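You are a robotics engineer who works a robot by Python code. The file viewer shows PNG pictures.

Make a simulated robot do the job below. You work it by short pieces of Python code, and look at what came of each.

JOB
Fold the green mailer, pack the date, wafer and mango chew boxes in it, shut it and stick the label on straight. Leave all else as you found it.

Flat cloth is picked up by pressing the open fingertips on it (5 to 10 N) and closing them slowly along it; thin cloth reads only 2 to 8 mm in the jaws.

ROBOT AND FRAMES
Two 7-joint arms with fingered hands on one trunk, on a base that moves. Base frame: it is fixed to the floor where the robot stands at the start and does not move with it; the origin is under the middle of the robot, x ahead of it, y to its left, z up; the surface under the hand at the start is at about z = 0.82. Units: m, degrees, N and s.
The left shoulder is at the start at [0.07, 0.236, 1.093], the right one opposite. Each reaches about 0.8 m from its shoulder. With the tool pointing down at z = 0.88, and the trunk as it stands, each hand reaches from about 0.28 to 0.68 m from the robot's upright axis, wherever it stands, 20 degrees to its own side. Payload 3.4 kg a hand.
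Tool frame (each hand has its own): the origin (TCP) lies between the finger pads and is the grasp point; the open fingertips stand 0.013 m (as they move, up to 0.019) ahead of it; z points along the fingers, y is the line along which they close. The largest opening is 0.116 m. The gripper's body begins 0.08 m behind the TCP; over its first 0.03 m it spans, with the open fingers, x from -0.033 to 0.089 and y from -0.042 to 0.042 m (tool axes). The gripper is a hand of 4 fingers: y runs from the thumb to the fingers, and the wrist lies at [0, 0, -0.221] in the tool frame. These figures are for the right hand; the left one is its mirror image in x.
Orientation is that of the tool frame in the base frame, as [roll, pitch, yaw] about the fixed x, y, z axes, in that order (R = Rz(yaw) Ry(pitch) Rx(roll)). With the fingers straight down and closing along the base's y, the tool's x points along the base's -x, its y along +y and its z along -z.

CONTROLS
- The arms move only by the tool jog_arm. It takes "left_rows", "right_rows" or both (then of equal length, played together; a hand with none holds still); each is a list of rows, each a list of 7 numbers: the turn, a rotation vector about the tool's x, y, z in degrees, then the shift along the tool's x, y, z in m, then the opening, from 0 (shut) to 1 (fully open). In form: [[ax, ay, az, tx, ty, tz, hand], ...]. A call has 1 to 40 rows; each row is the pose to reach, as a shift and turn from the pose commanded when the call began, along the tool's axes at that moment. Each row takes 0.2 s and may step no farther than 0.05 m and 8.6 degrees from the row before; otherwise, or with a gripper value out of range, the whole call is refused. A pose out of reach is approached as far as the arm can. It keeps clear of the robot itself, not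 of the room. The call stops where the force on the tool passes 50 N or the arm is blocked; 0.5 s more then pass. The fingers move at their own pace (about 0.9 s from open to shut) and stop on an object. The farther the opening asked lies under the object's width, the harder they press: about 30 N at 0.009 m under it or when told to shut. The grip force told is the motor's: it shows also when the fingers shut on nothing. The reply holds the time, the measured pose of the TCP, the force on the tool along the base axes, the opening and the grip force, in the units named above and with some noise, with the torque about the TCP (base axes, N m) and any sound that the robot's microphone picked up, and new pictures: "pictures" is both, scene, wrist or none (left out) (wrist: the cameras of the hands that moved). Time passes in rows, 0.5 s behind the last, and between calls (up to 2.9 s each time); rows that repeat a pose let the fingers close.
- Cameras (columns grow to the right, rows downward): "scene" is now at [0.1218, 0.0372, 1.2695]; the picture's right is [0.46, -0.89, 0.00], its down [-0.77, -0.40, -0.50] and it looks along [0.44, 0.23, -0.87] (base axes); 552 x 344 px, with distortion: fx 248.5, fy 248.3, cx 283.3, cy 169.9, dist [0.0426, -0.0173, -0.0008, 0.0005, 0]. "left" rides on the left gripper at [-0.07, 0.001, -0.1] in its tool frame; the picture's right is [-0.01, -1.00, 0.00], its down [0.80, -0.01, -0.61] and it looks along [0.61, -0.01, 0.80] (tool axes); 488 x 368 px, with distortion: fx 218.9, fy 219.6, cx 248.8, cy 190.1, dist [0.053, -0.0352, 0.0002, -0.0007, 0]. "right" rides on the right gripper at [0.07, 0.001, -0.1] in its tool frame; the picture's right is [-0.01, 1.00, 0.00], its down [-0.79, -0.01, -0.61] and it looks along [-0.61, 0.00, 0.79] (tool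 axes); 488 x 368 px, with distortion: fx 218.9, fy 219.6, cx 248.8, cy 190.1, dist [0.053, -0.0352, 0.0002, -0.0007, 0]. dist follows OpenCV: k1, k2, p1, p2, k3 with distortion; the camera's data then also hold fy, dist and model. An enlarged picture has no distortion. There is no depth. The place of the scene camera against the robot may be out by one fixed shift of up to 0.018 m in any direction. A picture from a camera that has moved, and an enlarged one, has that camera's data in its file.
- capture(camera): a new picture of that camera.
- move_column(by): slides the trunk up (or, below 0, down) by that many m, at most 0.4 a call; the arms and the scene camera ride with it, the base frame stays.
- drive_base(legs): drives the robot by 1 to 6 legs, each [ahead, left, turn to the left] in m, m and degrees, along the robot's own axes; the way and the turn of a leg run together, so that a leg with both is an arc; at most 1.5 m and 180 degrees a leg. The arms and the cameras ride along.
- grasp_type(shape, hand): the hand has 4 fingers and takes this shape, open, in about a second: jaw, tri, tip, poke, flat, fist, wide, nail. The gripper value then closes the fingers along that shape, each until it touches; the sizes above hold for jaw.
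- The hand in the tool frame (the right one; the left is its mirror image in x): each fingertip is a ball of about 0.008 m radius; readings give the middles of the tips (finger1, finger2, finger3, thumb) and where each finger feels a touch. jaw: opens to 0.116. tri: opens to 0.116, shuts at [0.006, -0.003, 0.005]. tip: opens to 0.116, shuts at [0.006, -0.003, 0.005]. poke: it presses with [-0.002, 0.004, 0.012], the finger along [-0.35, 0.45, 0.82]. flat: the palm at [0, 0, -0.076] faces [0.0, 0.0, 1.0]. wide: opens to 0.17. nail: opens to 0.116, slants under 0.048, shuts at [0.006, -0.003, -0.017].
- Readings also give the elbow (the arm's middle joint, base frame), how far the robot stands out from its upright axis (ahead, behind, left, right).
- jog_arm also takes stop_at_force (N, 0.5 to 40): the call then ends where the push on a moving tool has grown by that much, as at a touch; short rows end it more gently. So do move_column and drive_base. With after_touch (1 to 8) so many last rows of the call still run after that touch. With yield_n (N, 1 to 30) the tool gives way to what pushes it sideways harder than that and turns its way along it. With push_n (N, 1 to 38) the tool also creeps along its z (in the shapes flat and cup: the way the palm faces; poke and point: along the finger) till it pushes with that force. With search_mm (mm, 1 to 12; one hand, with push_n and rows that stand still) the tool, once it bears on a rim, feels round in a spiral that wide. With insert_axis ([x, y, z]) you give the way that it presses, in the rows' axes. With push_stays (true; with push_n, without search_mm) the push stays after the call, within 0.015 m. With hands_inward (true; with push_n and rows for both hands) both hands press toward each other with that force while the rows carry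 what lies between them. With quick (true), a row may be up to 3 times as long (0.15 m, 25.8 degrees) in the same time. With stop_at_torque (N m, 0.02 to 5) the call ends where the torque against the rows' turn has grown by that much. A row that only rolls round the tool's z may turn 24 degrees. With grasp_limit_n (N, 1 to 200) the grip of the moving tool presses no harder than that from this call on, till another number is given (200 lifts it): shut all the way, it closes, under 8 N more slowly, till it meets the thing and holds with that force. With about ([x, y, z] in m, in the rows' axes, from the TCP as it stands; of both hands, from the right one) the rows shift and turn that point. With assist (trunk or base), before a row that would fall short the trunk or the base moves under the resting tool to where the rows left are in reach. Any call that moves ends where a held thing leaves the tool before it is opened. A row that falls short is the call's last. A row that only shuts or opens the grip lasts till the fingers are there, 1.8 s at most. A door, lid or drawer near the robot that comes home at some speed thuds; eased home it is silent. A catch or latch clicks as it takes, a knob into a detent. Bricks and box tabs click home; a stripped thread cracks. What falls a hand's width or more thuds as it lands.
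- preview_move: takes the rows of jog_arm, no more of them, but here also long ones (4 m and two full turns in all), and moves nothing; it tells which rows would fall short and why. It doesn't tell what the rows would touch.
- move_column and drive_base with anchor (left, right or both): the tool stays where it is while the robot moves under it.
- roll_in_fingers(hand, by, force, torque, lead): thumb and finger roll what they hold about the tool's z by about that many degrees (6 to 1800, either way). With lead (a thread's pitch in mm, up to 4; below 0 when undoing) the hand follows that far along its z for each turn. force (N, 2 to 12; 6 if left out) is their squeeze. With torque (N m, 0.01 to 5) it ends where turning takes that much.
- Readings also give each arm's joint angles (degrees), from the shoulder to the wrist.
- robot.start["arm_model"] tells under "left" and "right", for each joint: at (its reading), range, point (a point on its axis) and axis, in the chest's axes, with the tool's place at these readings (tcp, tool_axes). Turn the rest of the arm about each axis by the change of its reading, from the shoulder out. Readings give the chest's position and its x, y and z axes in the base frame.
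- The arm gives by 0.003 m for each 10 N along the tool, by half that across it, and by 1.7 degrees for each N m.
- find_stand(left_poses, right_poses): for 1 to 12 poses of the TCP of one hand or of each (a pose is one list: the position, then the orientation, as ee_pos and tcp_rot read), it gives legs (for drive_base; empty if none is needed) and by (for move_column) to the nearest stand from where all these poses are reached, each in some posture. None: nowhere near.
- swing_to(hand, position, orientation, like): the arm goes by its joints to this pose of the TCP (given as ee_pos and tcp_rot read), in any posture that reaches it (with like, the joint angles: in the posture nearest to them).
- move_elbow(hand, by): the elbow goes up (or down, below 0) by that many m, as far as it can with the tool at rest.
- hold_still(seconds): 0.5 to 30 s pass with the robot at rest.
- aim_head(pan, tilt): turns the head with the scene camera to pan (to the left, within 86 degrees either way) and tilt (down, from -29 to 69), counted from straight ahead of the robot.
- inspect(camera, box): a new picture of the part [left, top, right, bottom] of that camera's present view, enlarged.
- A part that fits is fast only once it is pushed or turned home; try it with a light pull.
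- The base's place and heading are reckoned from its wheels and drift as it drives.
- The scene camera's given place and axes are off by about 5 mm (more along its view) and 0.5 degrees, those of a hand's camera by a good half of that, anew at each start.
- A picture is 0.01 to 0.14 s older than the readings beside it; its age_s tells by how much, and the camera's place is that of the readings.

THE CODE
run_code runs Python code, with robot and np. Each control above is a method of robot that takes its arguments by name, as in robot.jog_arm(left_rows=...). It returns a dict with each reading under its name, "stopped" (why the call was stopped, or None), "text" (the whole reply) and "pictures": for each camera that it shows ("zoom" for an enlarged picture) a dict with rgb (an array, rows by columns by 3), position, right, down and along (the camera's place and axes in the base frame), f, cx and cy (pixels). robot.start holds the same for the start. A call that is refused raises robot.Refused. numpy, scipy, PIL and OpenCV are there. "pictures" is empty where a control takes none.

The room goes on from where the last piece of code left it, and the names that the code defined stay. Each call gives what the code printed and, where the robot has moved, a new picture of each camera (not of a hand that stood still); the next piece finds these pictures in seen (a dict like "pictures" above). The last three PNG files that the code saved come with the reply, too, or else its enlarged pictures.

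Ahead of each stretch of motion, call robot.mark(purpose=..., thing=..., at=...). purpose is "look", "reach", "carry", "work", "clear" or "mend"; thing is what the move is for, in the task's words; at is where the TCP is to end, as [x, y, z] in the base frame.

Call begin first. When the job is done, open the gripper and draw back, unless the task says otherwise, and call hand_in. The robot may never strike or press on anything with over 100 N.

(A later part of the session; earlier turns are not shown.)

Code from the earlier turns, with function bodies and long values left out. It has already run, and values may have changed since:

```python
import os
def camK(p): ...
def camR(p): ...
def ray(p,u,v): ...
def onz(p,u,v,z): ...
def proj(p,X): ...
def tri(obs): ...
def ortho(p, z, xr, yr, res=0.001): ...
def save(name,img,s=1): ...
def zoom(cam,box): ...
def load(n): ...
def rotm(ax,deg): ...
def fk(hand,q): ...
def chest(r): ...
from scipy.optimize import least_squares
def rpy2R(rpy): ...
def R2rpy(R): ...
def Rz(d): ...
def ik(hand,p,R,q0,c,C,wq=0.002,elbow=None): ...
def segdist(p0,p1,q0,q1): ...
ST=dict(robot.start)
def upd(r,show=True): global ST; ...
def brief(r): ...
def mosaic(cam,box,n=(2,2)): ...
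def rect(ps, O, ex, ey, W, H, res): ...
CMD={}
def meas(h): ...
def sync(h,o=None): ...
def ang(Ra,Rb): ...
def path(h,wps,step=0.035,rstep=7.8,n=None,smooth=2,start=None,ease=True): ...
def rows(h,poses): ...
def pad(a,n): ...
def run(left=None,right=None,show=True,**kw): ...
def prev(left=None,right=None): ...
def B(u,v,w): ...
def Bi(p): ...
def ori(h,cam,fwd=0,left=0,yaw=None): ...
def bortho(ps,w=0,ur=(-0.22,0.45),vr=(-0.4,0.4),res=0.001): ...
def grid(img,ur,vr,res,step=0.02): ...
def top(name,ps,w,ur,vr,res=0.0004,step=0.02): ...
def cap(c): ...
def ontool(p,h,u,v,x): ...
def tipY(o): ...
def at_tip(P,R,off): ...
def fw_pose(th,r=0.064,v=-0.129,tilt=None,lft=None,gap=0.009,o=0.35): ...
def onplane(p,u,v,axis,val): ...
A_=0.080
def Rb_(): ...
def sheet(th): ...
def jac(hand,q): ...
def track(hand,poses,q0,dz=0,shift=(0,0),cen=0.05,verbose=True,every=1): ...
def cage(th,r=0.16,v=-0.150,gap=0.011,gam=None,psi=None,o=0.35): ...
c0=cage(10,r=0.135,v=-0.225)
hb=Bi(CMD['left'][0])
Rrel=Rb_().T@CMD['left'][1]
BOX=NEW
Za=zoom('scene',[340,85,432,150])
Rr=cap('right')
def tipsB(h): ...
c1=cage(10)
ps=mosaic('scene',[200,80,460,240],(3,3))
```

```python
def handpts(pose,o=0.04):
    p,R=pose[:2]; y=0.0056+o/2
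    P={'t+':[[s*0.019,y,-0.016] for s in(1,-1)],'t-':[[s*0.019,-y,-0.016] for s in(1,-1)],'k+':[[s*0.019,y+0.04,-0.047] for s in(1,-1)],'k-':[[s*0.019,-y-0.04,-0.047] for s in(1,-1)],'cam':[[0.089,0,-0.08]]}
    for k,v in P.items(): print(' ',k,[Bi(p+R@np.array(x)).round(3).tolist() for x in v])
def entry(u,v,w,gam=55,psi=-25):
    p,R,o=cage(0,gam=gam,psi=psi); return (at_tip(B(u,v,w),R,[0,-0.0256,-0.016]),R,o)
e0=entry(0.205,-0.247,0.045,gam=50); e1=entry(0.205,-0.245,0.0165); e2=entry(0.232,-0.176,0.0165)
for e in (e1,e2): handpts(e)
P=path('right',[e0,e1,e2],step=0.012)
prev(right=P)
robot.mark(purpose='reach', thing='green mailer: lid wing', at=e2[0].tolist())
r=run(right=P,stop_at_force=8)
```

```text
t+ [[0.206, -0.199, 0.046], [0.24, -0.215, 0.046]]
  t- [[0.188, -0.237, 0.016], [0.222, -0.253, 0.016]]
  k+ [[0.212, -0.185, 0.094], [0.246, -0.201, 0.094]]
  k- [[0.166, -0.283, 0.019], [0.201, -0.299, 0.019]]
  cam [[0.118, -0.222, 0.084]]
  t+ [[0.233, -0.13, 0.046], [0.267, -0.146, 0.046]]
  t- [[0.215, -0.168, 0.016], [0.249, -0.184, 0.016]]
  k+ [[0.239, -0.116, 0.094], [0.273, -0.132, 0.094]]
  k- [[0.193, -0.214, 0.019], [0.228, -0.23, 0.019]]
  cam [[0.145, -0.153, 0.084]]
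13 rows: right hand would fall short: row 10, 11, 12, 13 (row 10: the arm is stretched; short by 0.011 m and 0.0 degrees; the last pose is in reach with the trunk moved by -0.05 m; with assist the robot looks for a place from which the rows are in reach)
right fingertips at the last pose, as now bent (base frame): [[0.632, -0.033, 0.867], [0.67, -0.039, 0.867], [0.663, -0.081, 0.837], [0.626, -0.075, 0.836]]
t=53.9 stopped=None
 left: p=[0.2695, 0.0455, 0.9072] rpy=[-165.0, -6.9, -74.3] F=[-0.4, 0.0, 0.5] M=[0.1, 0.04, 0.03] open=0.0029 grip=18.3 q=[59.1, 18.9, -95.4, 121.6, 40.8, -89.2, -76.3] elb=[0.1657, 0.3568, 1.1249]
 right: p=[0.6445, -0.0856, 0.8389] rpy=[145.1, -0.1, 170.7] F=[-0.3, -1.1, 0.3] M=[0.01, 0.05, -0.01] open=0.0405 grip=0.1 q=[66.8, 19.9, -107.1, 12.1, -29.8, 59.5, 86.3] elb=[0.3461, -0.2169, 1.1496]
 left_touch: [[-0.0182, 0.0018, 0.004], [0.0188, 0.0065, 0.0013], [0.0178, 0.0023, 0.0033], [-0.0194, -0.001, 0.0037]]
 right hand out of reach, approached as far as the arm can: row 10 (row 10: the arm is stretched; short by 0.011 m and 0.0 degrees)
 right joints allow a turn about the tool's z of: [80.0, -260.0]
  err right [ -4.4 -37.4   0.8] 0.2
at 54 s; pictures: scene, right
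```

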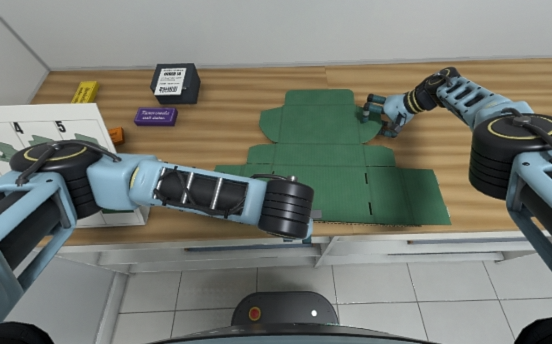

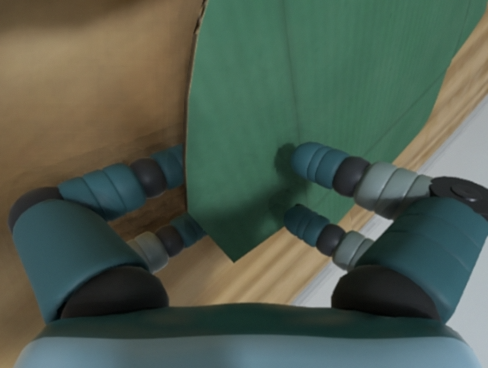

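```python
_run=run
def run(left=None,right=None,show=True,check=True,**kw):
    if check and 'push_n' not in kw:
        P={h:x for h,x in (('left',left),('right',right)) if x}
        n=max(len(x) for x in P.values()); P={h:pad(x,n) for h,x in P.items()}
        if n>40:
            idx=np.linspace(0,n-1,40).round().astype(int); P={h:[x[i] for i in idx] for h,x in P.items()}
        t=robot.preview_move(**{h+'_rows':rows(h,x) for h,x in P.items()})['text']
        if 'every row is in reach' not in t: raise RuntimeError('not run: '+t.split('\n')[0])
    r=_run(left,right,show=show,**kw)
    for h in ('left','right'):
        if any(k.startswith(h+' hand out of reach') for k in r): print('!!! SHORT',h); sync(h)
    return r
robot.mark(purpose='reach', thing='green mailer: lid wing', at=e2[0].tolist())
r=upd(robot.move_column(by=-0.06,anchor='both')); sync('right'); sync('left')
r=run(right=path('right',[e2],step=0.012),stop_at_force=8)
print(tipsB('right'))
```

```text
t=55.4 stopped=None
 left: p=[0.2693, 0.0447, 0.9077] rpy=[-165.0, -7.0, -74.2] F=[-0.3, 0.7, -0.6] M=[0.1, 0.04, 0.0] open=0.0029 grip=18.0 q=[63.5, 18.1, -88.3, 126.7, 49.1, -96.5, -75.4] elb=[0.179, 0.3575, 1.0841]
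 right: p=[0.6431, -0.0866, 0.8391] rpy=[145.1, -0.2, 170.7] F=[-0.3, 0.1, -0.2] M=[-0.01, 0.02, -0.01] open=0.0405 grip=0.1 q=[80.5, 36.1, -114.6, 44.4, -33.8, 50.9, 99.3] elb=[0.3545, -0.2872, 1.152]
 left_touch: [[-0.0186, 0.0023, 0.0042], [0.0192, 0.0056, 0.0009], [0.018, 0.003, 0.0034], [-0.0192, -0.001, 0.0039]]
t=57.5 stopped=None
 left: p=[0.269, 0.0452, 0.9072] rpy=[-165.1, -7.1, -73.9] F=[-0.9, 0.1, -0.1] M=[0.04, 0.04, 0.18] open=0.0029 grip=18.1 q=[63.4, 18.1, -88.4, 126.8, 49.0, -96.5, -75.2] elb=[0.179, 0.3575, 1.0841]
 right: p=[0.648, -0.0465, 0.8376] rpy=[144.7, 0.1, 170.9] F=[-0.5, -0.9, -0.2] M=[-0.01, 0.03, 0.05] open=0.0405 grip=0.0 q=[79.3, 29.6, -113.9, 39.0, -33.6, 50.7, 100.9] elb=[0.3584, -0.2577, 1.1413]
 left_touch: [[-0.0179, 0.0026, 0.0033], [0.0192, 0.0052, 0.0009], [0.018, 0.001, 0.0042], [-0.0194, 0.0, 0.0038]]
 right_touch: [None, None, None, [0.0171, -0.0455, -0.0519]]
 right joints allow a turn about the tool's z of: [80.0, -280.0]
  err right [-0.9  1.7 -0.5] 0.3
[[ 0.2329 -0.1276  0.0456]
 [ 0.2665 -0.1434  0.0448]
 [ 0.2491 -0.1824  0.0156]
 [ 0.2146 -0.1654  0.0151]]
at 57 s; pictures: scene, right
```

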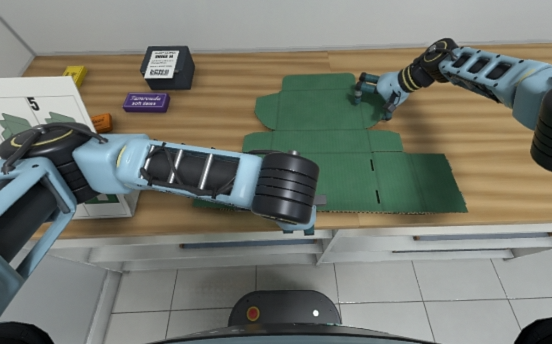

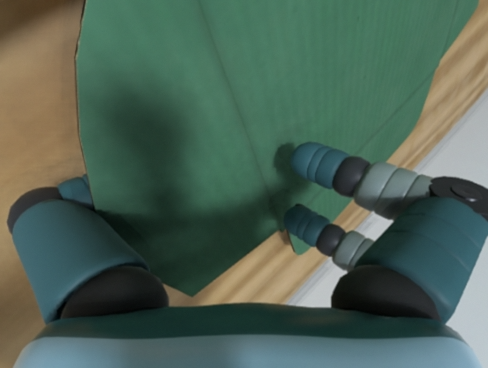

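```python
sync('left',0.0)
pd=B(*(hb+[0,0,0.001])); Rd=Rb_()@Rrel
robot.mark(purpose='carry', thing='green mailer: set it down', at=pd.tolist())
r=run(left=path('left',[(pd,Rd,0)],step=0.012,rstep=3))
robot.mark(purpose='reach', thing='green mailer: hold its base down', at=B(-0.01,-0.02,0.016).tolist())
Rv=ori('left',-270)
Lp=[(pd,Rd,0.2),(pd,Rd,0.4)]+path('left',[(pd-Rd[:,2]*0.05,Rd,0.45),(B(-0.06,0.02,0.108),ori('left',-270,fwd=6),0.55),(B(-0.012,-0.015,0.095),Rv,0.68),(B(-0.01,-0.02,0.05),Rv,0.68)],step=0.025,start=(pd,Rd,0.4))
r=run(left=Lp)
```

```text
t=59.1 stopped=None
 left: p=[0.2692, 0.0454, 0.8699] rpy=[-164.7, -0.4, -74.4] F=[-0.4, 1.0, -0.8] M=[-0.12, -0.13, 0.1] open=0.0028 grip=18.5 q=[62.6, 13.2, -93.8, 119.7, 46.7, -98.1, -76.0] elb=[0.1875, 0.3373, 1.0734]
 right: p=[0.6481, -0.0463, 0.8373] rpy=[144.5, 0.3, 170.7] F=[-1.3, -0.2, -0.6] M=[0.05, -0.05, 0.01] open=0.0391 grip=0.0 q=[79.4, 29.8, -113.9, 39.3, -33.6, 50.3, 101.0] elb=[0.3601, -0.2601, 1.1435]
 left_touch: [[-0.0183, 0.0034, 0.0043], [0.0187, 0.0056, 0.0015], [0.0171, 0.0026, 0.0026], [-0.0184, -0.0008, 0.0036]]
 right_touch: [None, None, None, [0.0195, -0.0477, -0.0479]]
 left joints allow a turn about the tool's z of: [110.0, -270.0]
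  err left [ 1.2  0.1 -1.1] 0.5
t=63.1 stopped=None
 left: p=[0.3698, 0.0051, 0.8686] rpy=[179.8, 0.0, -74.5] F=[0.2, -0.1, -0.2] M=[-0.01, 0.02, 0.02] open=0.0784 grip=0.2 q=[67.9, -1.4, -86.5, 80.8, 67.5, -90.2, -99.1] elb=[0.2181, 0.2714, 1.1026]
 right: p=[0.65, -0.047, 0.8375] rpy=[144.6, 0.2, 170.9] F=[-0.3, -0.1, -1.7] M=[0.05, -0.02, -0.01] open=0.0396 grip=0.0 q=[79.1, 29.4, -113.8, 38.6, -33.5, 50.6, 100.7] elb=[0.3567, -0.2595, 1.1439]
 right_touch: [None, None, None, [0.0193, -0.0475, -0.0497]]
 left joints allow a turn about the tool's z of: [70.0, -260.0]
  err left [ 1.1 -1.1 -1.4] 0.4
at 63 s; pictures: scene, left
```

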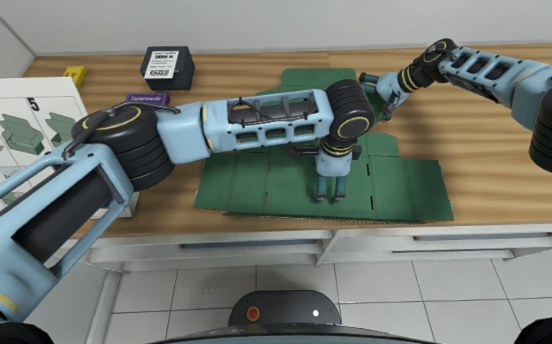

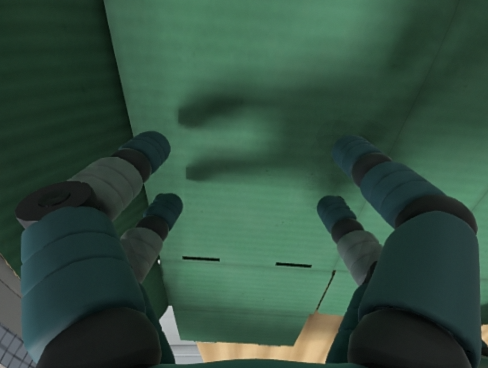

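```python
r=run(left=path('left',[(B(-0.01,-0.02,0.0175),Rv,0.68)],step=0.012),show=False)
r=run(left=[CMD['left']]*6,push_n=18,push_stays=True)
ps=mosaic('scene',[180,110,470,240],(3,2))
top('c.png',ps,0.003,(-0.14,0.22),(-0.34,0.32),res=0.0006,step=0.04)
top('a.png',[cap('left')],0.003,(-0.14,0.16),(-0.32,0.08),res=0.0005,step=0.02)
```

```text
t=66.2 stopped=None
 left: p=[0.37, 0.0071, 0.8362] rpy=[180.0, -0.1, -74.5] F=[0.0, 2.8, 18.4] M=[-0.02, 0.22, -0.07] open=0.0792 grip=0.0 q=[65.0, -2.0, -88.7, 77.2, 65.2, -86.5, -100.8] elb=[0.2126, 0.2677, 1.0862]
 right: p=[0.6488, -0.0456, 0.8369] rpy=[144.6, 0.3, 170.8] F=[-0.4, -0.4, -1.8] M=[0.06, -0.05, 0.06] open=0.0401 grip=0.0 q=[78.9, 29.2, -113.6, 38.1, -33.4, 50.8, 100.4] elb=[0.3587, -0.2558, 1.1376]
 left_mean force: [-0.13, 1.22, 14.4]
 left_still pressing with: 18
 left_touch: [[-0.0183, 0.0531, 0.0128], [0.0173, 0.0521, 0.0127], [0.0182, -0.0524, 0.0129], [-0.019, -0.052, 0.0114]]
 right_mean force: [0.35, 0.42, -1.52]
 right_touch: [None, None, None, [0.0206, -0.0472, -0.0469]]
 left joints allow a turn about the tool's z of: [70.0, -250.0]
  err left [-0.   0.4  5.5] 0.0
at 66 s; pictures: scene, left, c.png, a.png
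```

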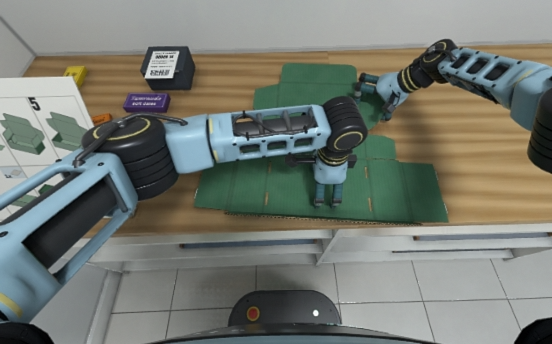

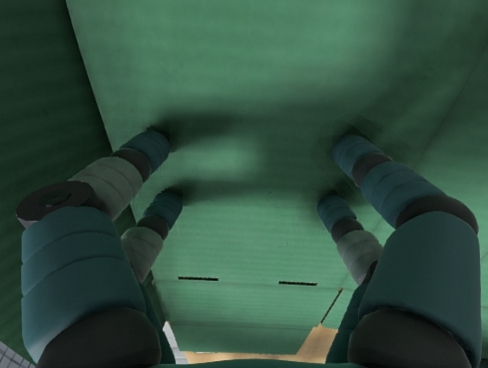

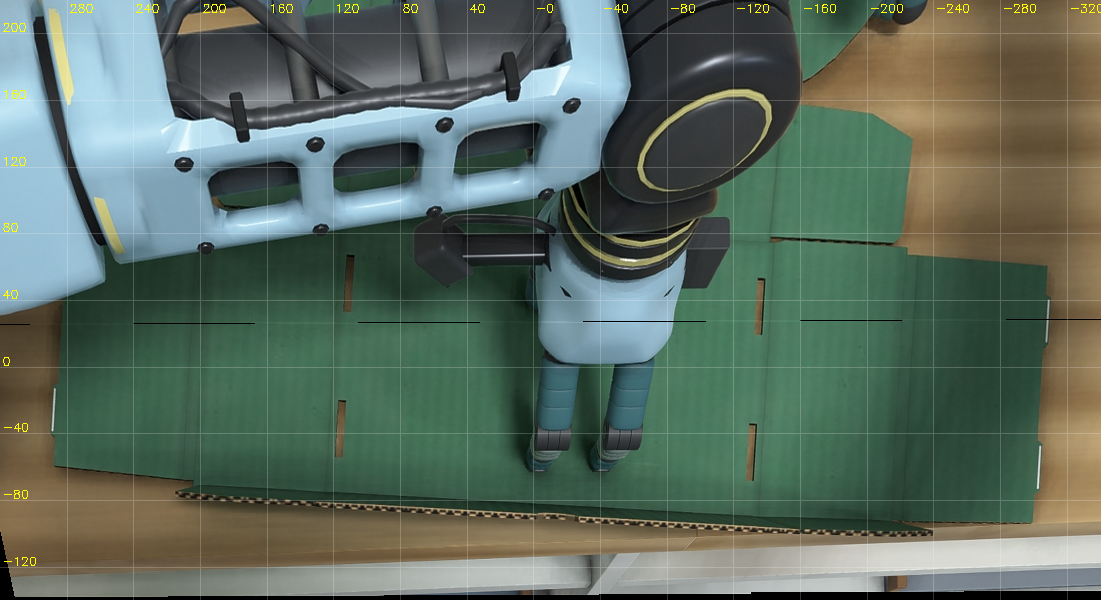

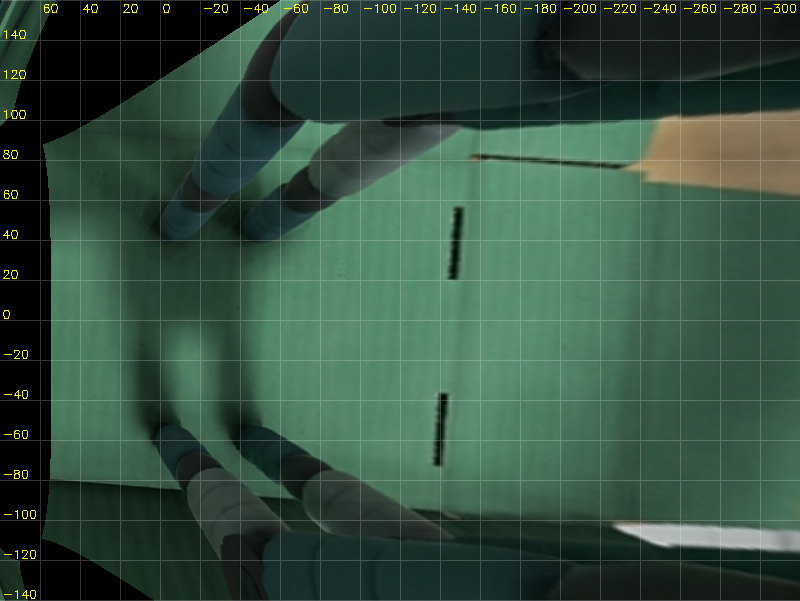

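```python
BOX={'o':B(-0.002,-0.013,0),'yaw':BOX['yaw']-3.2}; print(BOX, tipsB('right'), tipsB('left'))
def cage(th,r=0.16,v=-0.148,gap=0.011,gam=None,psi=None,o=0.35):
    rr,n=sheet(th); vv=np.array([0,1.,0])
    gam=np.interp(th,[10,16,30,90,145,160],[52,43,38,0,-42,-45]) if gam is None else gam
    psi=np.interp(th,[0,15,45,75,110,150],[-23,-23,-5,18,22,5]) if psi is None else psi
    g=np.radians(gam); s=np.radians(psi)
    v2=np.cos(s)*vv-np.sin(s)*rr; x=-(np.cos(s)*rr+np.sin(s)*vv)
    z=np.cos(g)*v2-np.sin(g)*n; R=Rb_()@np.array([x,np.cross(z,x),z]).T
    c=B(*(np.array([A_,v,0.002])+r*rr-gap*n))
    return (at_tip(c,R,[0,-0.0256,-0.016]),R,o)
for t in (12,16,30): print(t); handpts(cage(t))
robot.mark(purpose='work', thing='green mailer: fold up the back wall', at=cage(78)[0].tolist())
r=run(right=path('right',[cage(t) for t in (12,16,22,30,38,46)],step=0.016,rstep=6))
save('a.png',cap('right')['rgb'],1.5)
```

```text
{'o': array([0.3745, 0.0151, 0.82  ]), 'yaw': 12.600000000000001} [[ 0.2419 -0.1006  0.0449]
 [ 0.2762 -0.1145  0.0442]
 [ 0.2611 -0.1544  0.0149]
 [ 0.2255 -0.1409  0.0132]] [[-0.0558  0.0105  0.0109]
 [-0.0527 -0.0286  0.0109]
 [ 0.0428 -0.023   0.0111]
 [ 0.0401  0.0149  0.0108]]
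12
  t+ [[0.229, -0.105, 0.057], [0.264, -0.12, 0.064]]
  t- [[0.222, -0.141, 0.021], [0.256, -0.155, 0.028]]
  k+ [[0.223, -0.096, 0.106], [0.257, -0.111, 0.113]]
  k- [[0.203, -0.187, 0.014], [0.237, -0.202, 0.021]]
  cam [[0.136, -0.134, 0.069]]
16
  t+ [[0.222, -0.108, 0.07], [0.256, -0.123, 0.08]]
  t- [[0.22, -0.141, 0.031], [0.254, -0.155, 0.04]]
  k+ [[0.21, -0.104, 0.119], [0.244, -0.119, 0.129]]
  k- [[0.204, -0.187, 0.018], [0.238, -0.201, 0.027]]
  cam [[0.13, -0.141, 0.07]]
30
  t+ [[0.195, -0.113, 0.102], [0.226, -0.122, 0.12]]
  t- [[0.208, -0.143, 0.063], [0.24, -0.153, 0.082]]
  k+ [[0.169, -0.113, 0.146], [0.201, -0.122, 0.164]]
  k- [[0.204, -0.191, 0.047], [0.236, -0.2, 0.065]]
  cam [[0.112, -0.16, 0.077]]
t=69.1 stopped=None
 left: p=[0.37, 0.0069, 0.8361] rpy=[-180.0, 0.1, -74.6] F=[-0.1, 1.4, 17.7] M=[0.0, 0.08, -0.02] open=0.0792 grip=0.0 q=[65.1, -2.0, -88.8, 77.3, 65.1, -86.5, -100.8] elb=[0.2126, 0.2677, 1.0862]
 right: p=[0.5857, -0.0633, 0.9434] rpy=[112.9, 46.4, -174.1] F=[3.0, 0.5, -1.3] M=[0.02, -0.06, 0.03] open=0.0401 grip=0.1 q=[53.1, 59.4, -73.1, 75.0, -17.0, 45.5, 29.2] elb=[0.2847, -0.394, 1.1079]
 left_still pressing with: 18
 left_touch: [[-0.0185, 0.0531, 0.0114], [0.0182, 0.0532, 0.0117], [0.0196, -0.0527, 0.0126], [-0.0193, -0.0524, 0.0137]]
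 right_touch: [None, None, [-0.0177, -0.0185, -0.0178], [0.0188, -0.0196, -0.0178]]
 right joints allow a turn about the tool's z of: [170.0, -220.0]
  err right [-0.3 -0.8  2. ] 0.7
at 69 s; pictures: scene, right, a.png
```

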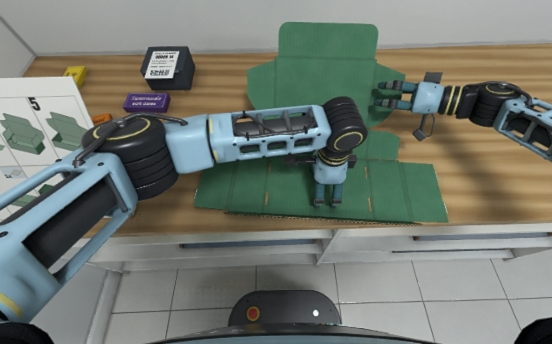

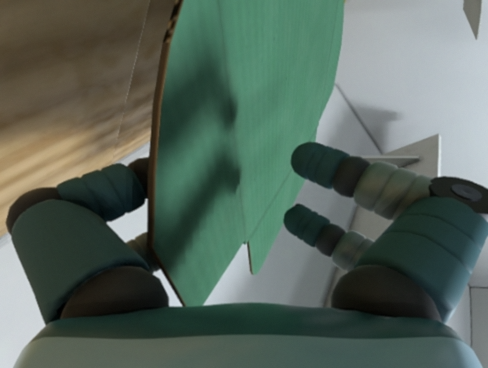

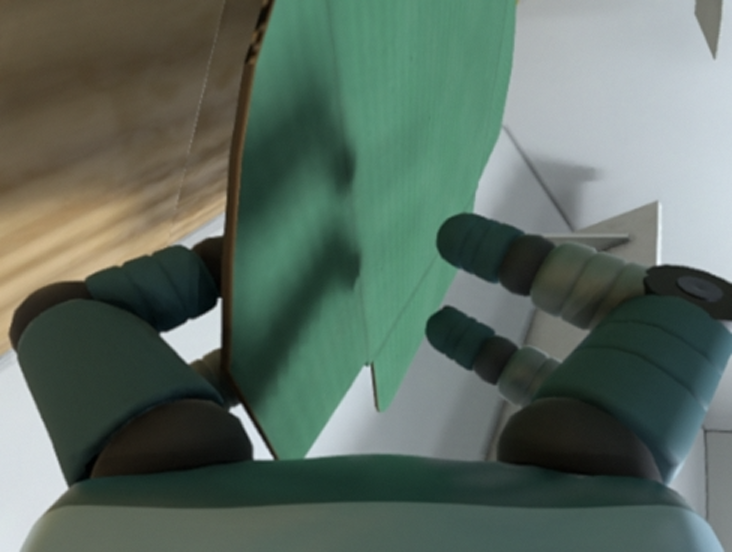

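```python
r=run(right=path('right',[cage(t) for t in (55,64,73,82)],step=0.02))
Sa=cap('scene'); save('a.png',Sa['rgb'],1.5); save('b.png',cap('right')['rgb'],1)
r=run(right=path('right',[cage(t) for t in (70,58,46)],step=0.025))
```

```text
t=71.2 stopped=None
 left: p=[0.3698, 0.0068, 0.8362] rpy=[-179.8, -0.1, -74.7] F=[-0.5, 1.2, 17.3] M=[-0.01, -0.05, -0.09] open=0.0796 grip=0.0 q=[65.0, -1.9, -88.8, 77.5, 65.0, -86.4, -100.8] elb=[0.2128, 0.2647, 1.0894]
 right: p=[0.4887, -0.092, 0.9778] rpy=[162.0, 70.1, -99.4] F=[1.3, -0.7, 0.2] M=[0.02, 0.04, 0.01] open=0.0404 grip=0.2 q=[51.6, 69.4, -68.0, 85.9, -26.3, 64.8, -1.9] elb=[0.2582, -0.4293, 1.1334]
 left_still pressing with: 18
 left_touch: [[-0.0188, 0.052, 0.0118], [0.0176, 0.0517, 0.013], [0.0175, -0.0519, 0.0135], [-0.02, -0.052, 0.0131]]
 right_touch: [None, None, [-0.0194, -0.0202, -0.0147], [0.0176, -0.019, -0.0154]]
 right joints allow a turn about the tool's z of: [180.0, -180.0]
  err right [-0.7  1.2  1.3] 0.6
t=73.2 stopped=None
 left: p=[0.3702, 0.0057, 0.836] rpy=[-179.9, 0.3, -74.9] F=[-0.4, 0.3, 17.6] M=[0.14, 0.13, -0.18] open=0.0799 grip=0.0 q=[65.0, -2.2, -88.9, 77.0, 65.1, -86.5, -101.1] elb=[0.2112, 0.2671, 1.0898]
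 right: p=[0.584, -0.0634, 0.9429] rpy=[113.2, 46.0, -173.7] F=[0.0, 0.5, -0.5] M=[0.0, 0.01, 0.0] open=0.0415 grip=0.1 q=[53.5, 59.4, -73.7, 74.7, -16.8, 45.9, 29.0] elb=[0.2868, -0.3931, 1.1112]
 left_still pressing with: 18
 left_touch: [[-0.018, 0.0515, 0.0124], [0.0189, 0.0517, 0.013], [0.0199, -0.0532, 0.0127], [-0.0169, -0.0527, 0.0135]]
 right_touch: [None, None, [-0.0187, -0.0199, -0.0177], None]
 right joints allow a turn about the tool's z of: [170.0, -220.0]
  err right [-2.  -0.9  1.5] 0.3
at 73 s; pictures: scene, a.png, b.png
```

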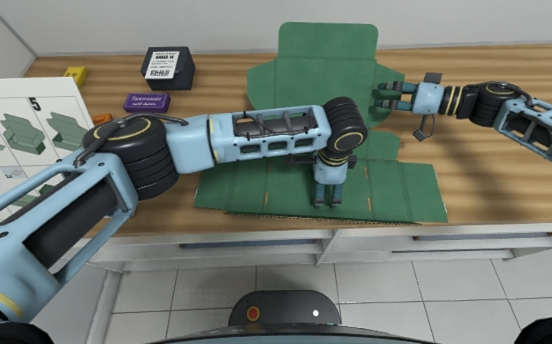

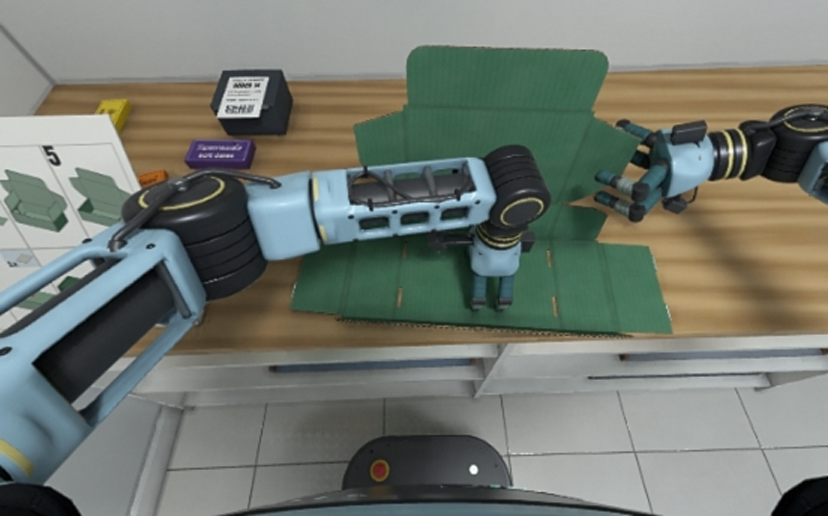

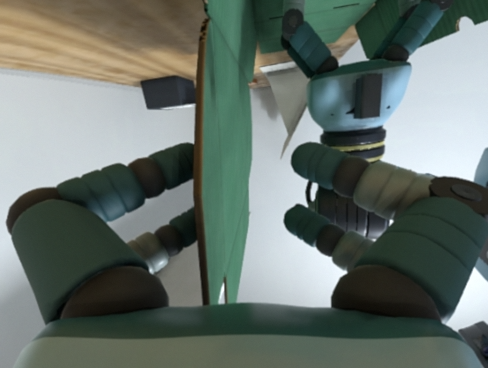

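```python
Rv=ori('left',-270)
robot.mark(purpose='reach', thing='green mailer: hold its left side panel', at=B(0,0.256,0.016).tolist())
Lp=path('left',[(B(-0.006,-0.004,0.04),None,0.68),(B(-0.003,0.05,0.055),Rv,0.8),(B(0.002,0.22,0.05),Rv,1.0),(B(0.002,0.254,0.033),Rv,1.0)],step=0.035)
r=run(left=Lp)
ps=mosaic('scene',[180,110,470,240],(3,2))
top('c.png',ps,0.003,(-0.14,0.22),(-0.34,0.32),res=0.0006,step=0.04)
```

```text
t=75.8 stopped=None
 left: p=[0.322, 0.264, 0.851] rpy=[-179.8, 0.0, -77.4] F=[0.6, 0.0, -0.5] M=[0.0, 0.0, 0.02] open=0.1151 grip=0.0 q=[63.9, 47.7, -83.4, 110.1, 68.8, -83.9, -120.8] elb=[0.092, 0.4656, 1.1165]
 right: p=[0.5858, -0.0628, 0.9423] rpy=[113.2, 46.0, -173.8] F=[0.5, 0.5, -0.6] M=[-0.01, 0.03, -0.01] open=0.0395 grip=0.0 q=[53.4, 59.7, -73.6, 75.1, -16.7, 45.7, 29.0] elb=[0.2829, -0.3944, 1.1138]
 right_touch: [None, None, [-0.0184, -0.0197, -0.0187], None]
 left joints allow a turn about the tool's z of: [50.0, -320.0]
  err left [ 0.9  0.5 -2. ] 0.2
at 76 s; pictures: scene, left, c.png
```

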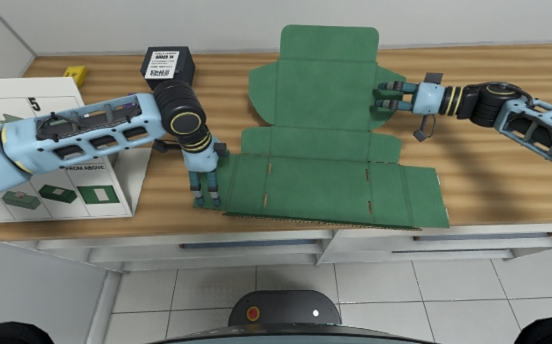

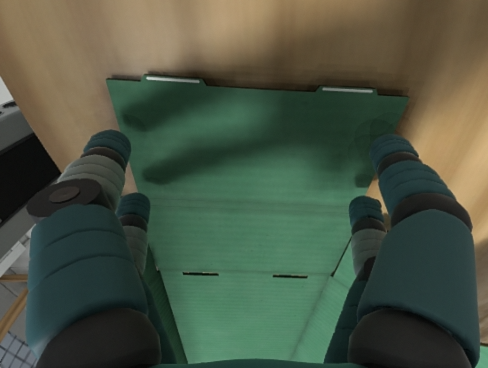

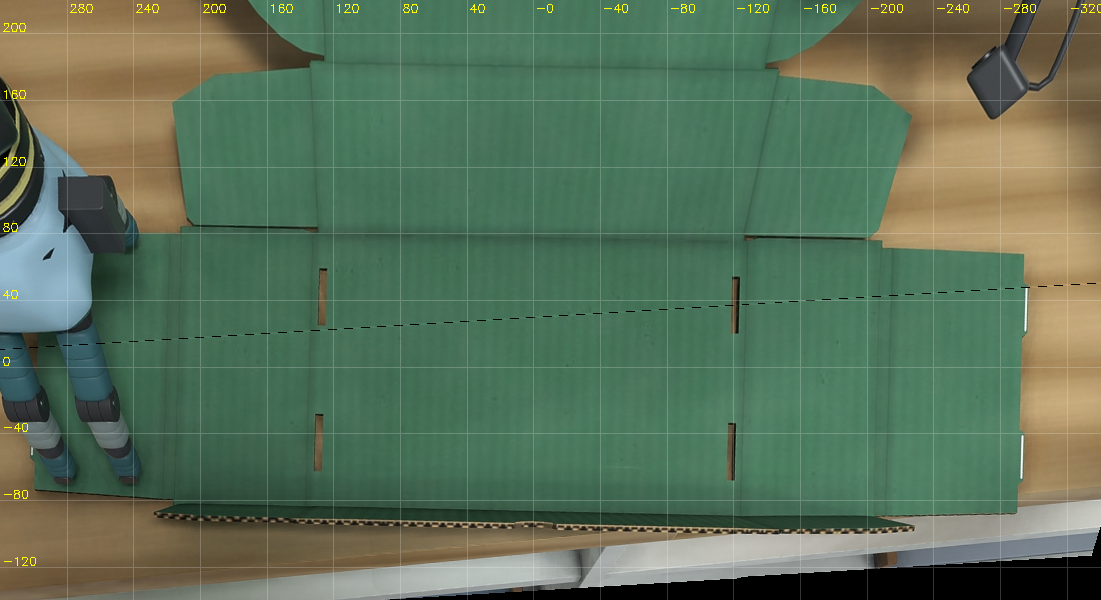

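```python
BOX={'o':B(-0.006,0.001,0),'yaw':BOX['yaw']-1.3}; print(BOX)
Rv=ori('left',-270)
r=run(left=path('left',[(B(0.001,0.254,0.017),Rv,0.96)],step=0.01),show=False)
r=run(left=[CMD['left']]*6,push_n=24,push_stays=True,show=False); print(r['left_touch'],r['left_ft_force'],tipsB('left'))
robot.mark(purpose='work', thing='green mailer: fold up the back wall', at=cage(150)[0].tolist())
r=run(right=path('right',[cage(t) for t in range(55,116,10)],step=0.025))
```

```text
{'o': array([0.3684, 0.0148, 0.82  ]), 'yaw': 11.3}
[[-0.0183, 0.0642, 0.0105], [0.0188, 0.0672, 0.0094], [0.0189, -0.0645, 0.0111], [-0.019, -0.0649, 0.0109]] [-0.5, 1.6, 25.4] [[-0.0626  0.2727  0.0099]
 [-0.0631  0.2345  0.0083]
 [ 0.0657  0.2345  0.0093]
 [ 0.0649  0.2725  0.0099]]
t=82.3 stopped=None
 left: p=[0.3202, 0.2636, 0.8343] rpy=[-179.9, 0.0, -78.7] F=[-0.9, 2.0, 24.0] M=[-0.09, 0.18, -0.01] open=0.112 grip=0.1 q=[62.3, 46.9, -84.4, 107.7, 67.5, -81.7, -123.3] elb=[0.0925, 0.4579, 1.1088]
 right: p=[0.3908, -0.1255, 0.9561] rpy=[-144.7, 58.3, -29.0] F=[1.1, 0.1, 0.4] M=[0.01, -0.02, -0.01] open=0.0399 grip=0.0 q=[44.2, 80.9, -66.7, 101.5, -31.5, 67.7, -32.1] elb=[0.2228, -0.4592, 1.1596]
 left_still pressing with: 24
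 left_touch: [[-0.0191, 0.0639, 0.0104], [0.0192, 0.0659, 0.0109], [0.0184, -0.0639, 0.0112], [-0.0193, -0.0656, 0.0111]]
 right_touch: [None, None, [-0.0192, -0.0202, -0.0123], None]
 right joints allow a turn about the tool's z of: [200.0, -140.0]
  err right [-2.1 -0.7 -1. ] 0.3
at 82 s; pictures: scene, right, left
```

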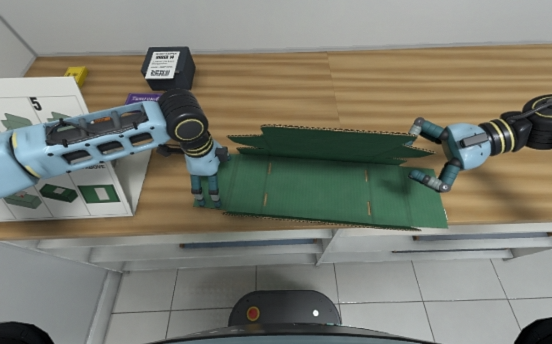

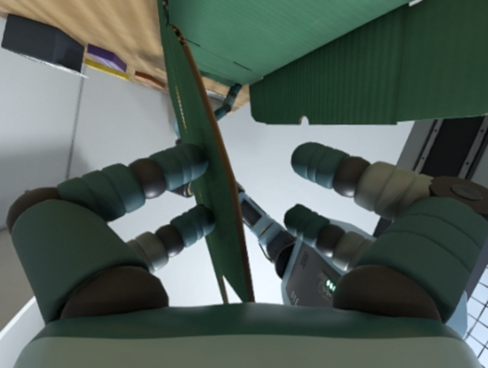

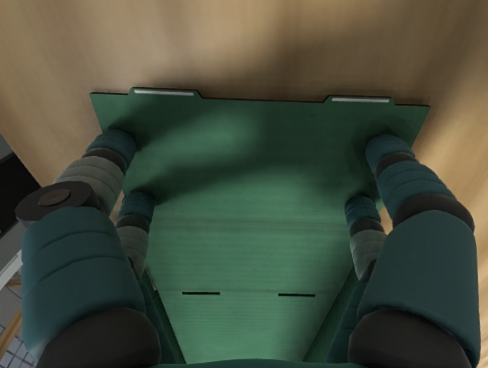

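```python
for t in (135,145,152): print(t); handpts(cage(t,r=0.152,v=-0.145))
P=path('right',[cage(123,r=0.157),cage(133,r=0.153),cage(143,r=0.152,v=-0.145),cage(151,r=0.152,v=-0.145)],step=0.02)
r=run(right=P+[P[-1]]*2)
Za=zoom('scene',[200,120,470,290]); save('a.png',Za['rgb'],1.5)
```

```text
135
  t+ [[-0.04, -0.177, 0.078], [-0.067, -0.17, 0.105]]
  t- [[-0.007, -0.149, 0.104], [-0.033, -0.141, 0.13]]
  k+ [[-0.058, -0.224, 0.074], [-0.084, -0.217, 0.1]]
  k- [[0.029, -0.152, 0.14], [0.002, -0.144, 0.167]]
  cam [[0.043, -0.229, 0.076]]
145
  t+ [[-0.048, -0.181, 0.059], [-0.079, -0.177, 0.08]]
  t- [[-0.023, -0.147, 0.087], [-0.054, -0.143, 0.109]]
  k+ [[-0.058, -0.231, 0.055], [-0.089, -0.226, 0.076]]
  k- [[0.007, -0.144, 0.128], [-0.024, -0.139, 0.15]]
  cam [[0.041, -0.22, 0.072]]
152
  t+ [[-0.053, -0.182, 0.043], [-0.086, -0.178, 0.061]]
  t- [[-0.032, -0.147, 0.074], [-0.066, -0.143, 0.092]]
  k+ [[-0.06, -0.232, 0.038], [-0.093, -0.228, 0.056]]
  k- [[-0.008, -0.142, 0.118], [-0.042, -0.138, 0.136]]
  cam [[0.036, -0.217, 0.066]]
t=84.8 stopped=None
 left: p=[0.32, 0.2633, 0.8342] rpy=[-179.9, -0.1, -79.0] F=[-1.5, 2.5, 22.8] M=[-0.15, 0.2, -0.21] open=0.1107 grip=0.1 q=[62.3, 46.9, -84.4, 107.7, 67.5, -81.7, -123.5] elb=[0.0925, 0.4579, 1.1088]
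 right: p=[0.3368, -0.1456, 0.8795] rpy=[-135.5, 28.2, 5.6] F=[2.5, -1.3, 3.0] M=[0.05, -0.02, -0.11] open=0.0402 grip=0.1 q=[38.6, 81.6, -68.6, 107.8, -49.7, 64.3, -65.8] elb=[0.2158, -0.4606, 1.1569]
 left_mean force: [-1.83, 2.06, 23.35]
 left_still pressing with: 24
 left_touch: [[-0.0194, 0.0646, 0.0094], [0.0188, 0.0659, 0.0091], [0.0182, -0.0653, 0.0103], [-0.0191, -0.0641, 0.0109]]
 right_mean force: [3.16, -1.06, 3.04]
 right_touch: [None, None, [-0.0191, -0.0251, -0.0056], [0.0184, -0.0257, -0.0054]]
 right joints allow a turn about the tool's z of: [240.0, -100.0]
  err right [ 0.  -0.3 -0.2] 0.8
at 85 s; pictures: scene, right, a.png
```

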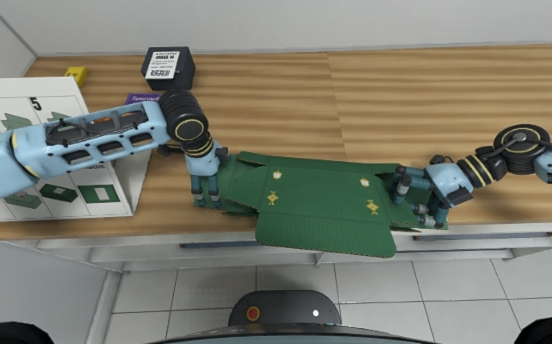

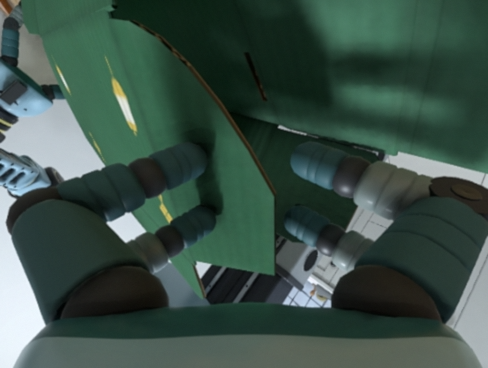

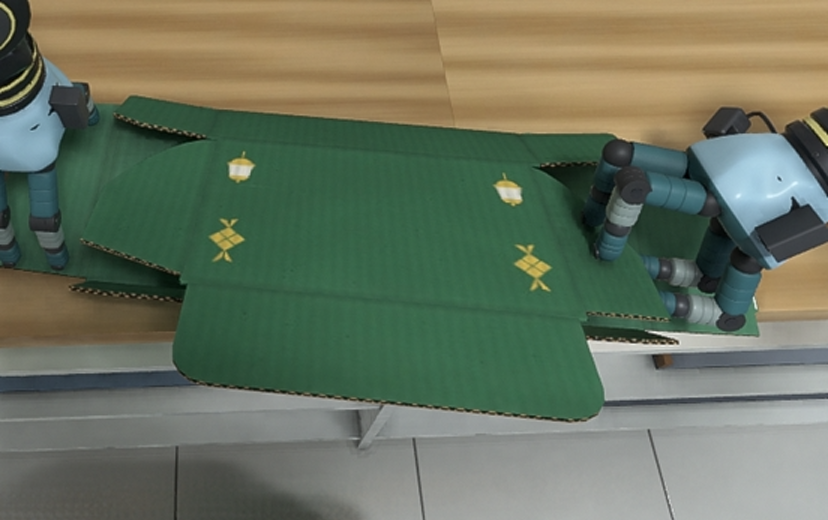

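```python
r=run(right=path('right',[cage(t) for t in (138,125,110,95,80,70)],step=0.03))
save('b.png',cap('right')['rgb'],1.5)
```

```text
t=88.2 stopped=None
 left: p=[0.32, 0.2633, 0.8345] rpy=[-180.0, 0.3, -78.9] F=[-0.9, 1.0, 24.4] M=[0.01, 0.22, -0.13] open=0.1122 grip=0.0 q=[62.6, 46.9, -84.3, 108.0, 67.7, -82.2, -123.3] elb=[0.0909, 0.4594, 1.1082]
 right: p=[0.5168, -0.0869, 0.9717] rpy=[136.0, 66.0, -132.6] F=[-0.1, -0.5, -0.6] M=[0.04, 0.0, -0.02] open=0.0414 grip=0.0 q=[52.9, 67.2, -70.4, 82.6, -22.5, 60.1, 7.5] elb=[0.2658, -0.4211, 1.1278]
 left_still pressing with: 24
 left_touch: [[-0.0181, 0.0663, 0.0107], [0.0193, 0.0639, 0.0103], [0.0186, -0.0653, 0.0108], [-0.0181, -0.0644, 0.0112]]
 right joints allow a turn about the tool's z of: [180.0, -190.0]
  err right [ 2.7 -0.9  0.6] 0.5
at 88 s; pictures: scene, right, b.png
```

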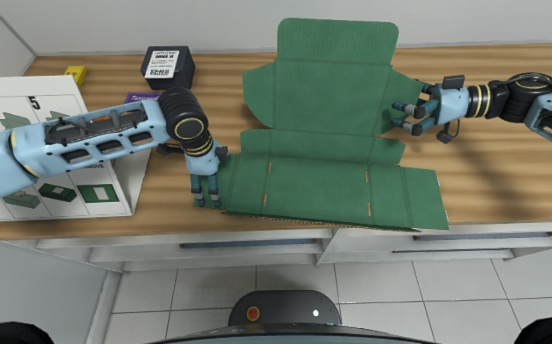

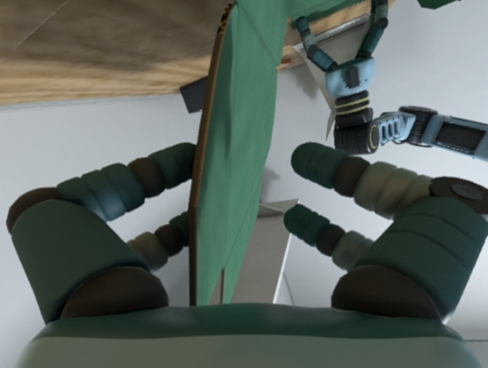

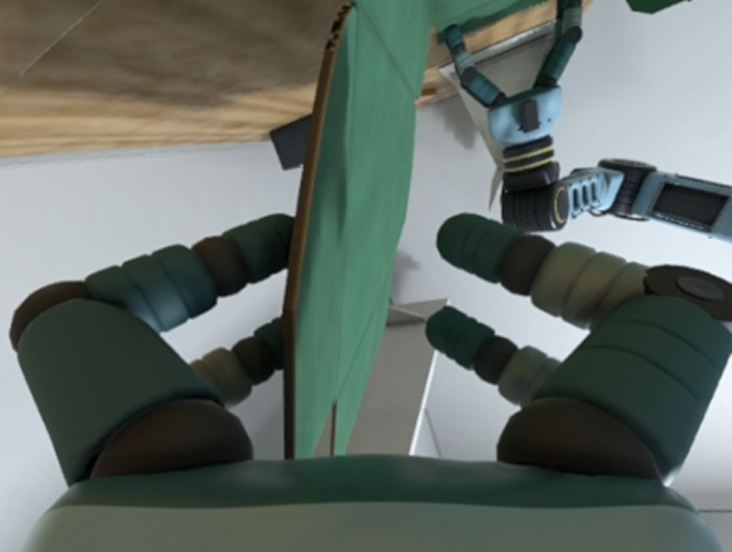

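```python
Za=zoom('scene',[330,110,460,240]); save('a.png',Za['rgb'],2)
Zb=zoom('scene',[200,110,330,240]); save('b.png',Zb['rgb'],2)
```

```text
at 88 s; pictures: a.png, b.png
```

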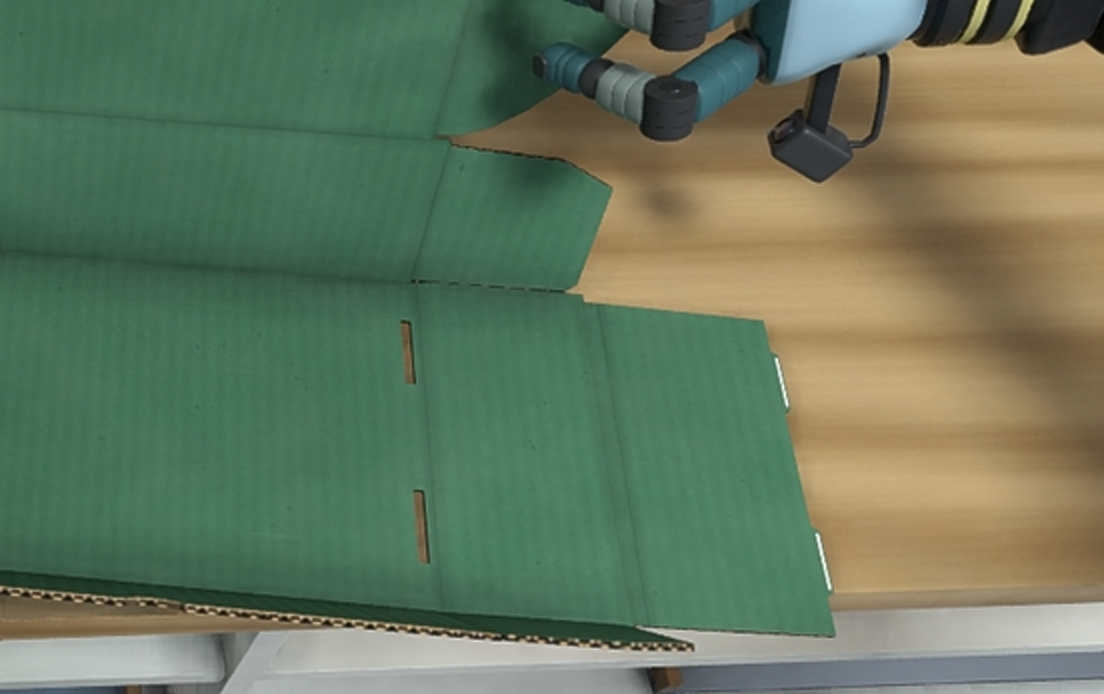

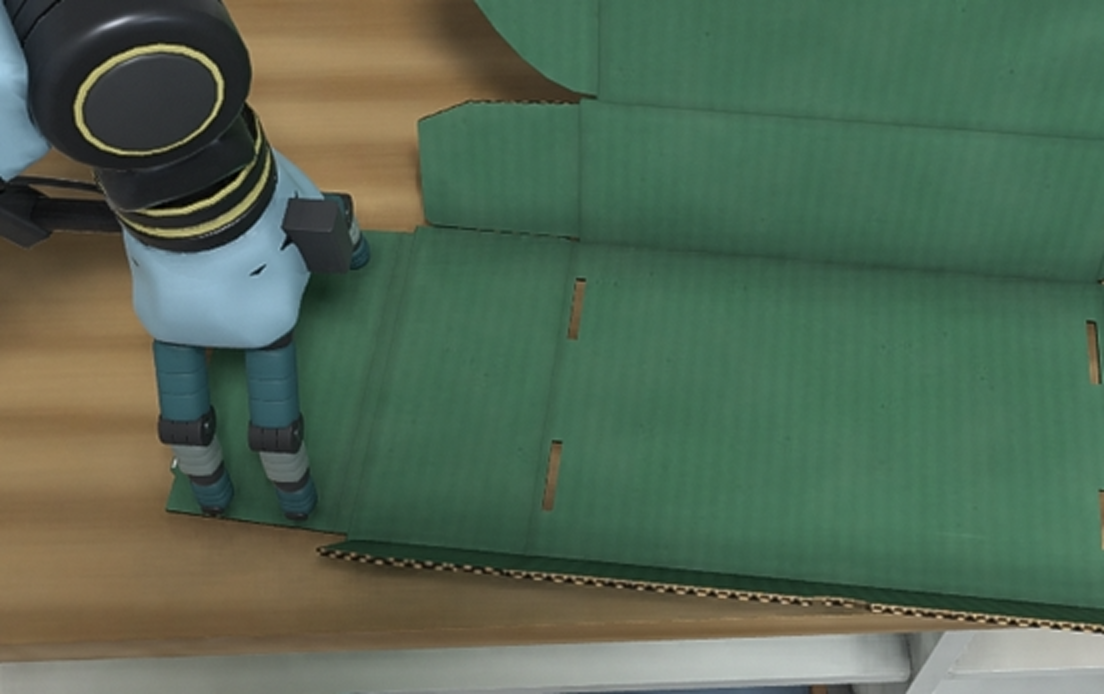

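```python
def fitmodel(obs,model,x0):
    def f(x):
        return np.concatenate([(proj(p,model(x,n))[0]-np.array([u,v])/s) for p,n,u,v,s in obs])
    s=least_squares(f,x0,x_scale='jac'); return s.x,s.fun
def m1(x,n):
    du,dv,dy,tb,tf,dz=x; sg={'L':1,'R':-1}[n[0]]; k=n[1:]
    tb=np.radians(tb); tf=np.radians(tf)
    P={'sb0':(0.060,0.1235,0.003),'sb1':(0.027,0.1235,0.003),'sf0':(-0.027,0.1235,0.003),'sf1':(-0.060,0.1235,0.003),
       'bc':(0.080,0.127,0.003),'bt':(0.080+0.077*np.cos(tb),0.127,0.003+0.077*np.sin(tb)),
       'ib':(0.077,0.292,0.003),'if':(-0.077,0.292,0.003),
       'ft':(-0.081-0.077*np.cos(tf),0.012,0.002+0.077*np.sin(tf))}[k]
    return B(*(Rz(dy)@np.array([P[0],sg*P[1],P[2]+dz])+[du,dv,0]))
obs=[(Za,'Rsb0',406,321,2),(Za,'Rsb1',411,384,2),(Za,'Rsf0',419,490,2),(Za,'Rsf1',424,563,2),(Za,'Rbc',414,282,2),(Za,'Rbt',450,139,2),(Za,'Rib',763,322,2),(Za,'Rif',836,635,2),
(Zb,'Lsb0',581,279,2),(Zb,'Lsb1',573,339,2),(Zb,'Lsf0',557,440,2),(Zb,'Lsf1',548,510,2),(Zb,'Lbc',579,238,2),(Zb,'Lbt',581,98,2),(Zb,'Lif',166,510,2),(Zb,'Rft',870,608,2),(Zb,'Lft',815,602,2)]
x,f=fitmodel(obs,m1,[0,0,0,70,70,0]); print(x,f.round(1))
```

```text
[-0.0025  0.0028 -0.8834 61.2536 64.3956  0.0023] [ 0.7  0.1  0.6 -0.8  0.8 -0.1  1.1 -1.3 -1.   2.1 -0.2  0.4 -0.5 -0.8 -0.4  0.7 -0.1 -0.3 -0.4 -0.9 -0.   0.2 -0.5 -1.  -0.1  2.8  0.4 -0.2 -0.6 -0.6  2.5
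  0.  -2.2 -0. ]
at 88 s; pictures: none, as the robot has not moved
```

```python
fs=sorted(set(f[:-4] for f in os.listdir('pics') if f.endswith('.png'))); print(fs[-22:])
def cyl(p,u,v,c,R):
    o,w=ray(p,u,v); o=Bi(o); w=Rb_().T@w
    d=np.array([o[0]-c[0],o[2]-c[1]]); e=np.array([w[0],w[2]])
    a=e@e;b=2*d@e;cc=d@d-R*R; D=b*b-4*a*cc
    out=[]
    for s in (-1,1):
        t=(-b+s*np.sqrt(max(D,0)))/(2*a); X=o+t*w; out.append((X.round(4),round(np.degrees(np.arctan2(X[2]-c[1],X[0]-c[0])),1)))
    return out
BOX={'o':B(x[0]-0.002,x[1]-0.003,0),'yaw':BOX['yaw']+x[2]}; print(BOX)
Sn=cap('scene'); Zl=zoom('scene',[230,10,440,140]); save('a.png',Zl['rgb'],2)
```

```text
['149_zoom', '150_zoom', '151_zoom', '152_zoom', '153_zoom', '154_zoom', '155_left', '155_right', '155_scene', '161_left', '161_right', '161_scene', '164_zoom', '165_left', '165_right', '165_scene', '168_right', '169_left', '169_right', '169_scene', '170_zoom', '171_zoom']
{'o': array([0.3641, 0.0137, 0.82  ]), 'yaw': np.float64(10.416608067950593)}
at 88 s; pictures: a.png
```

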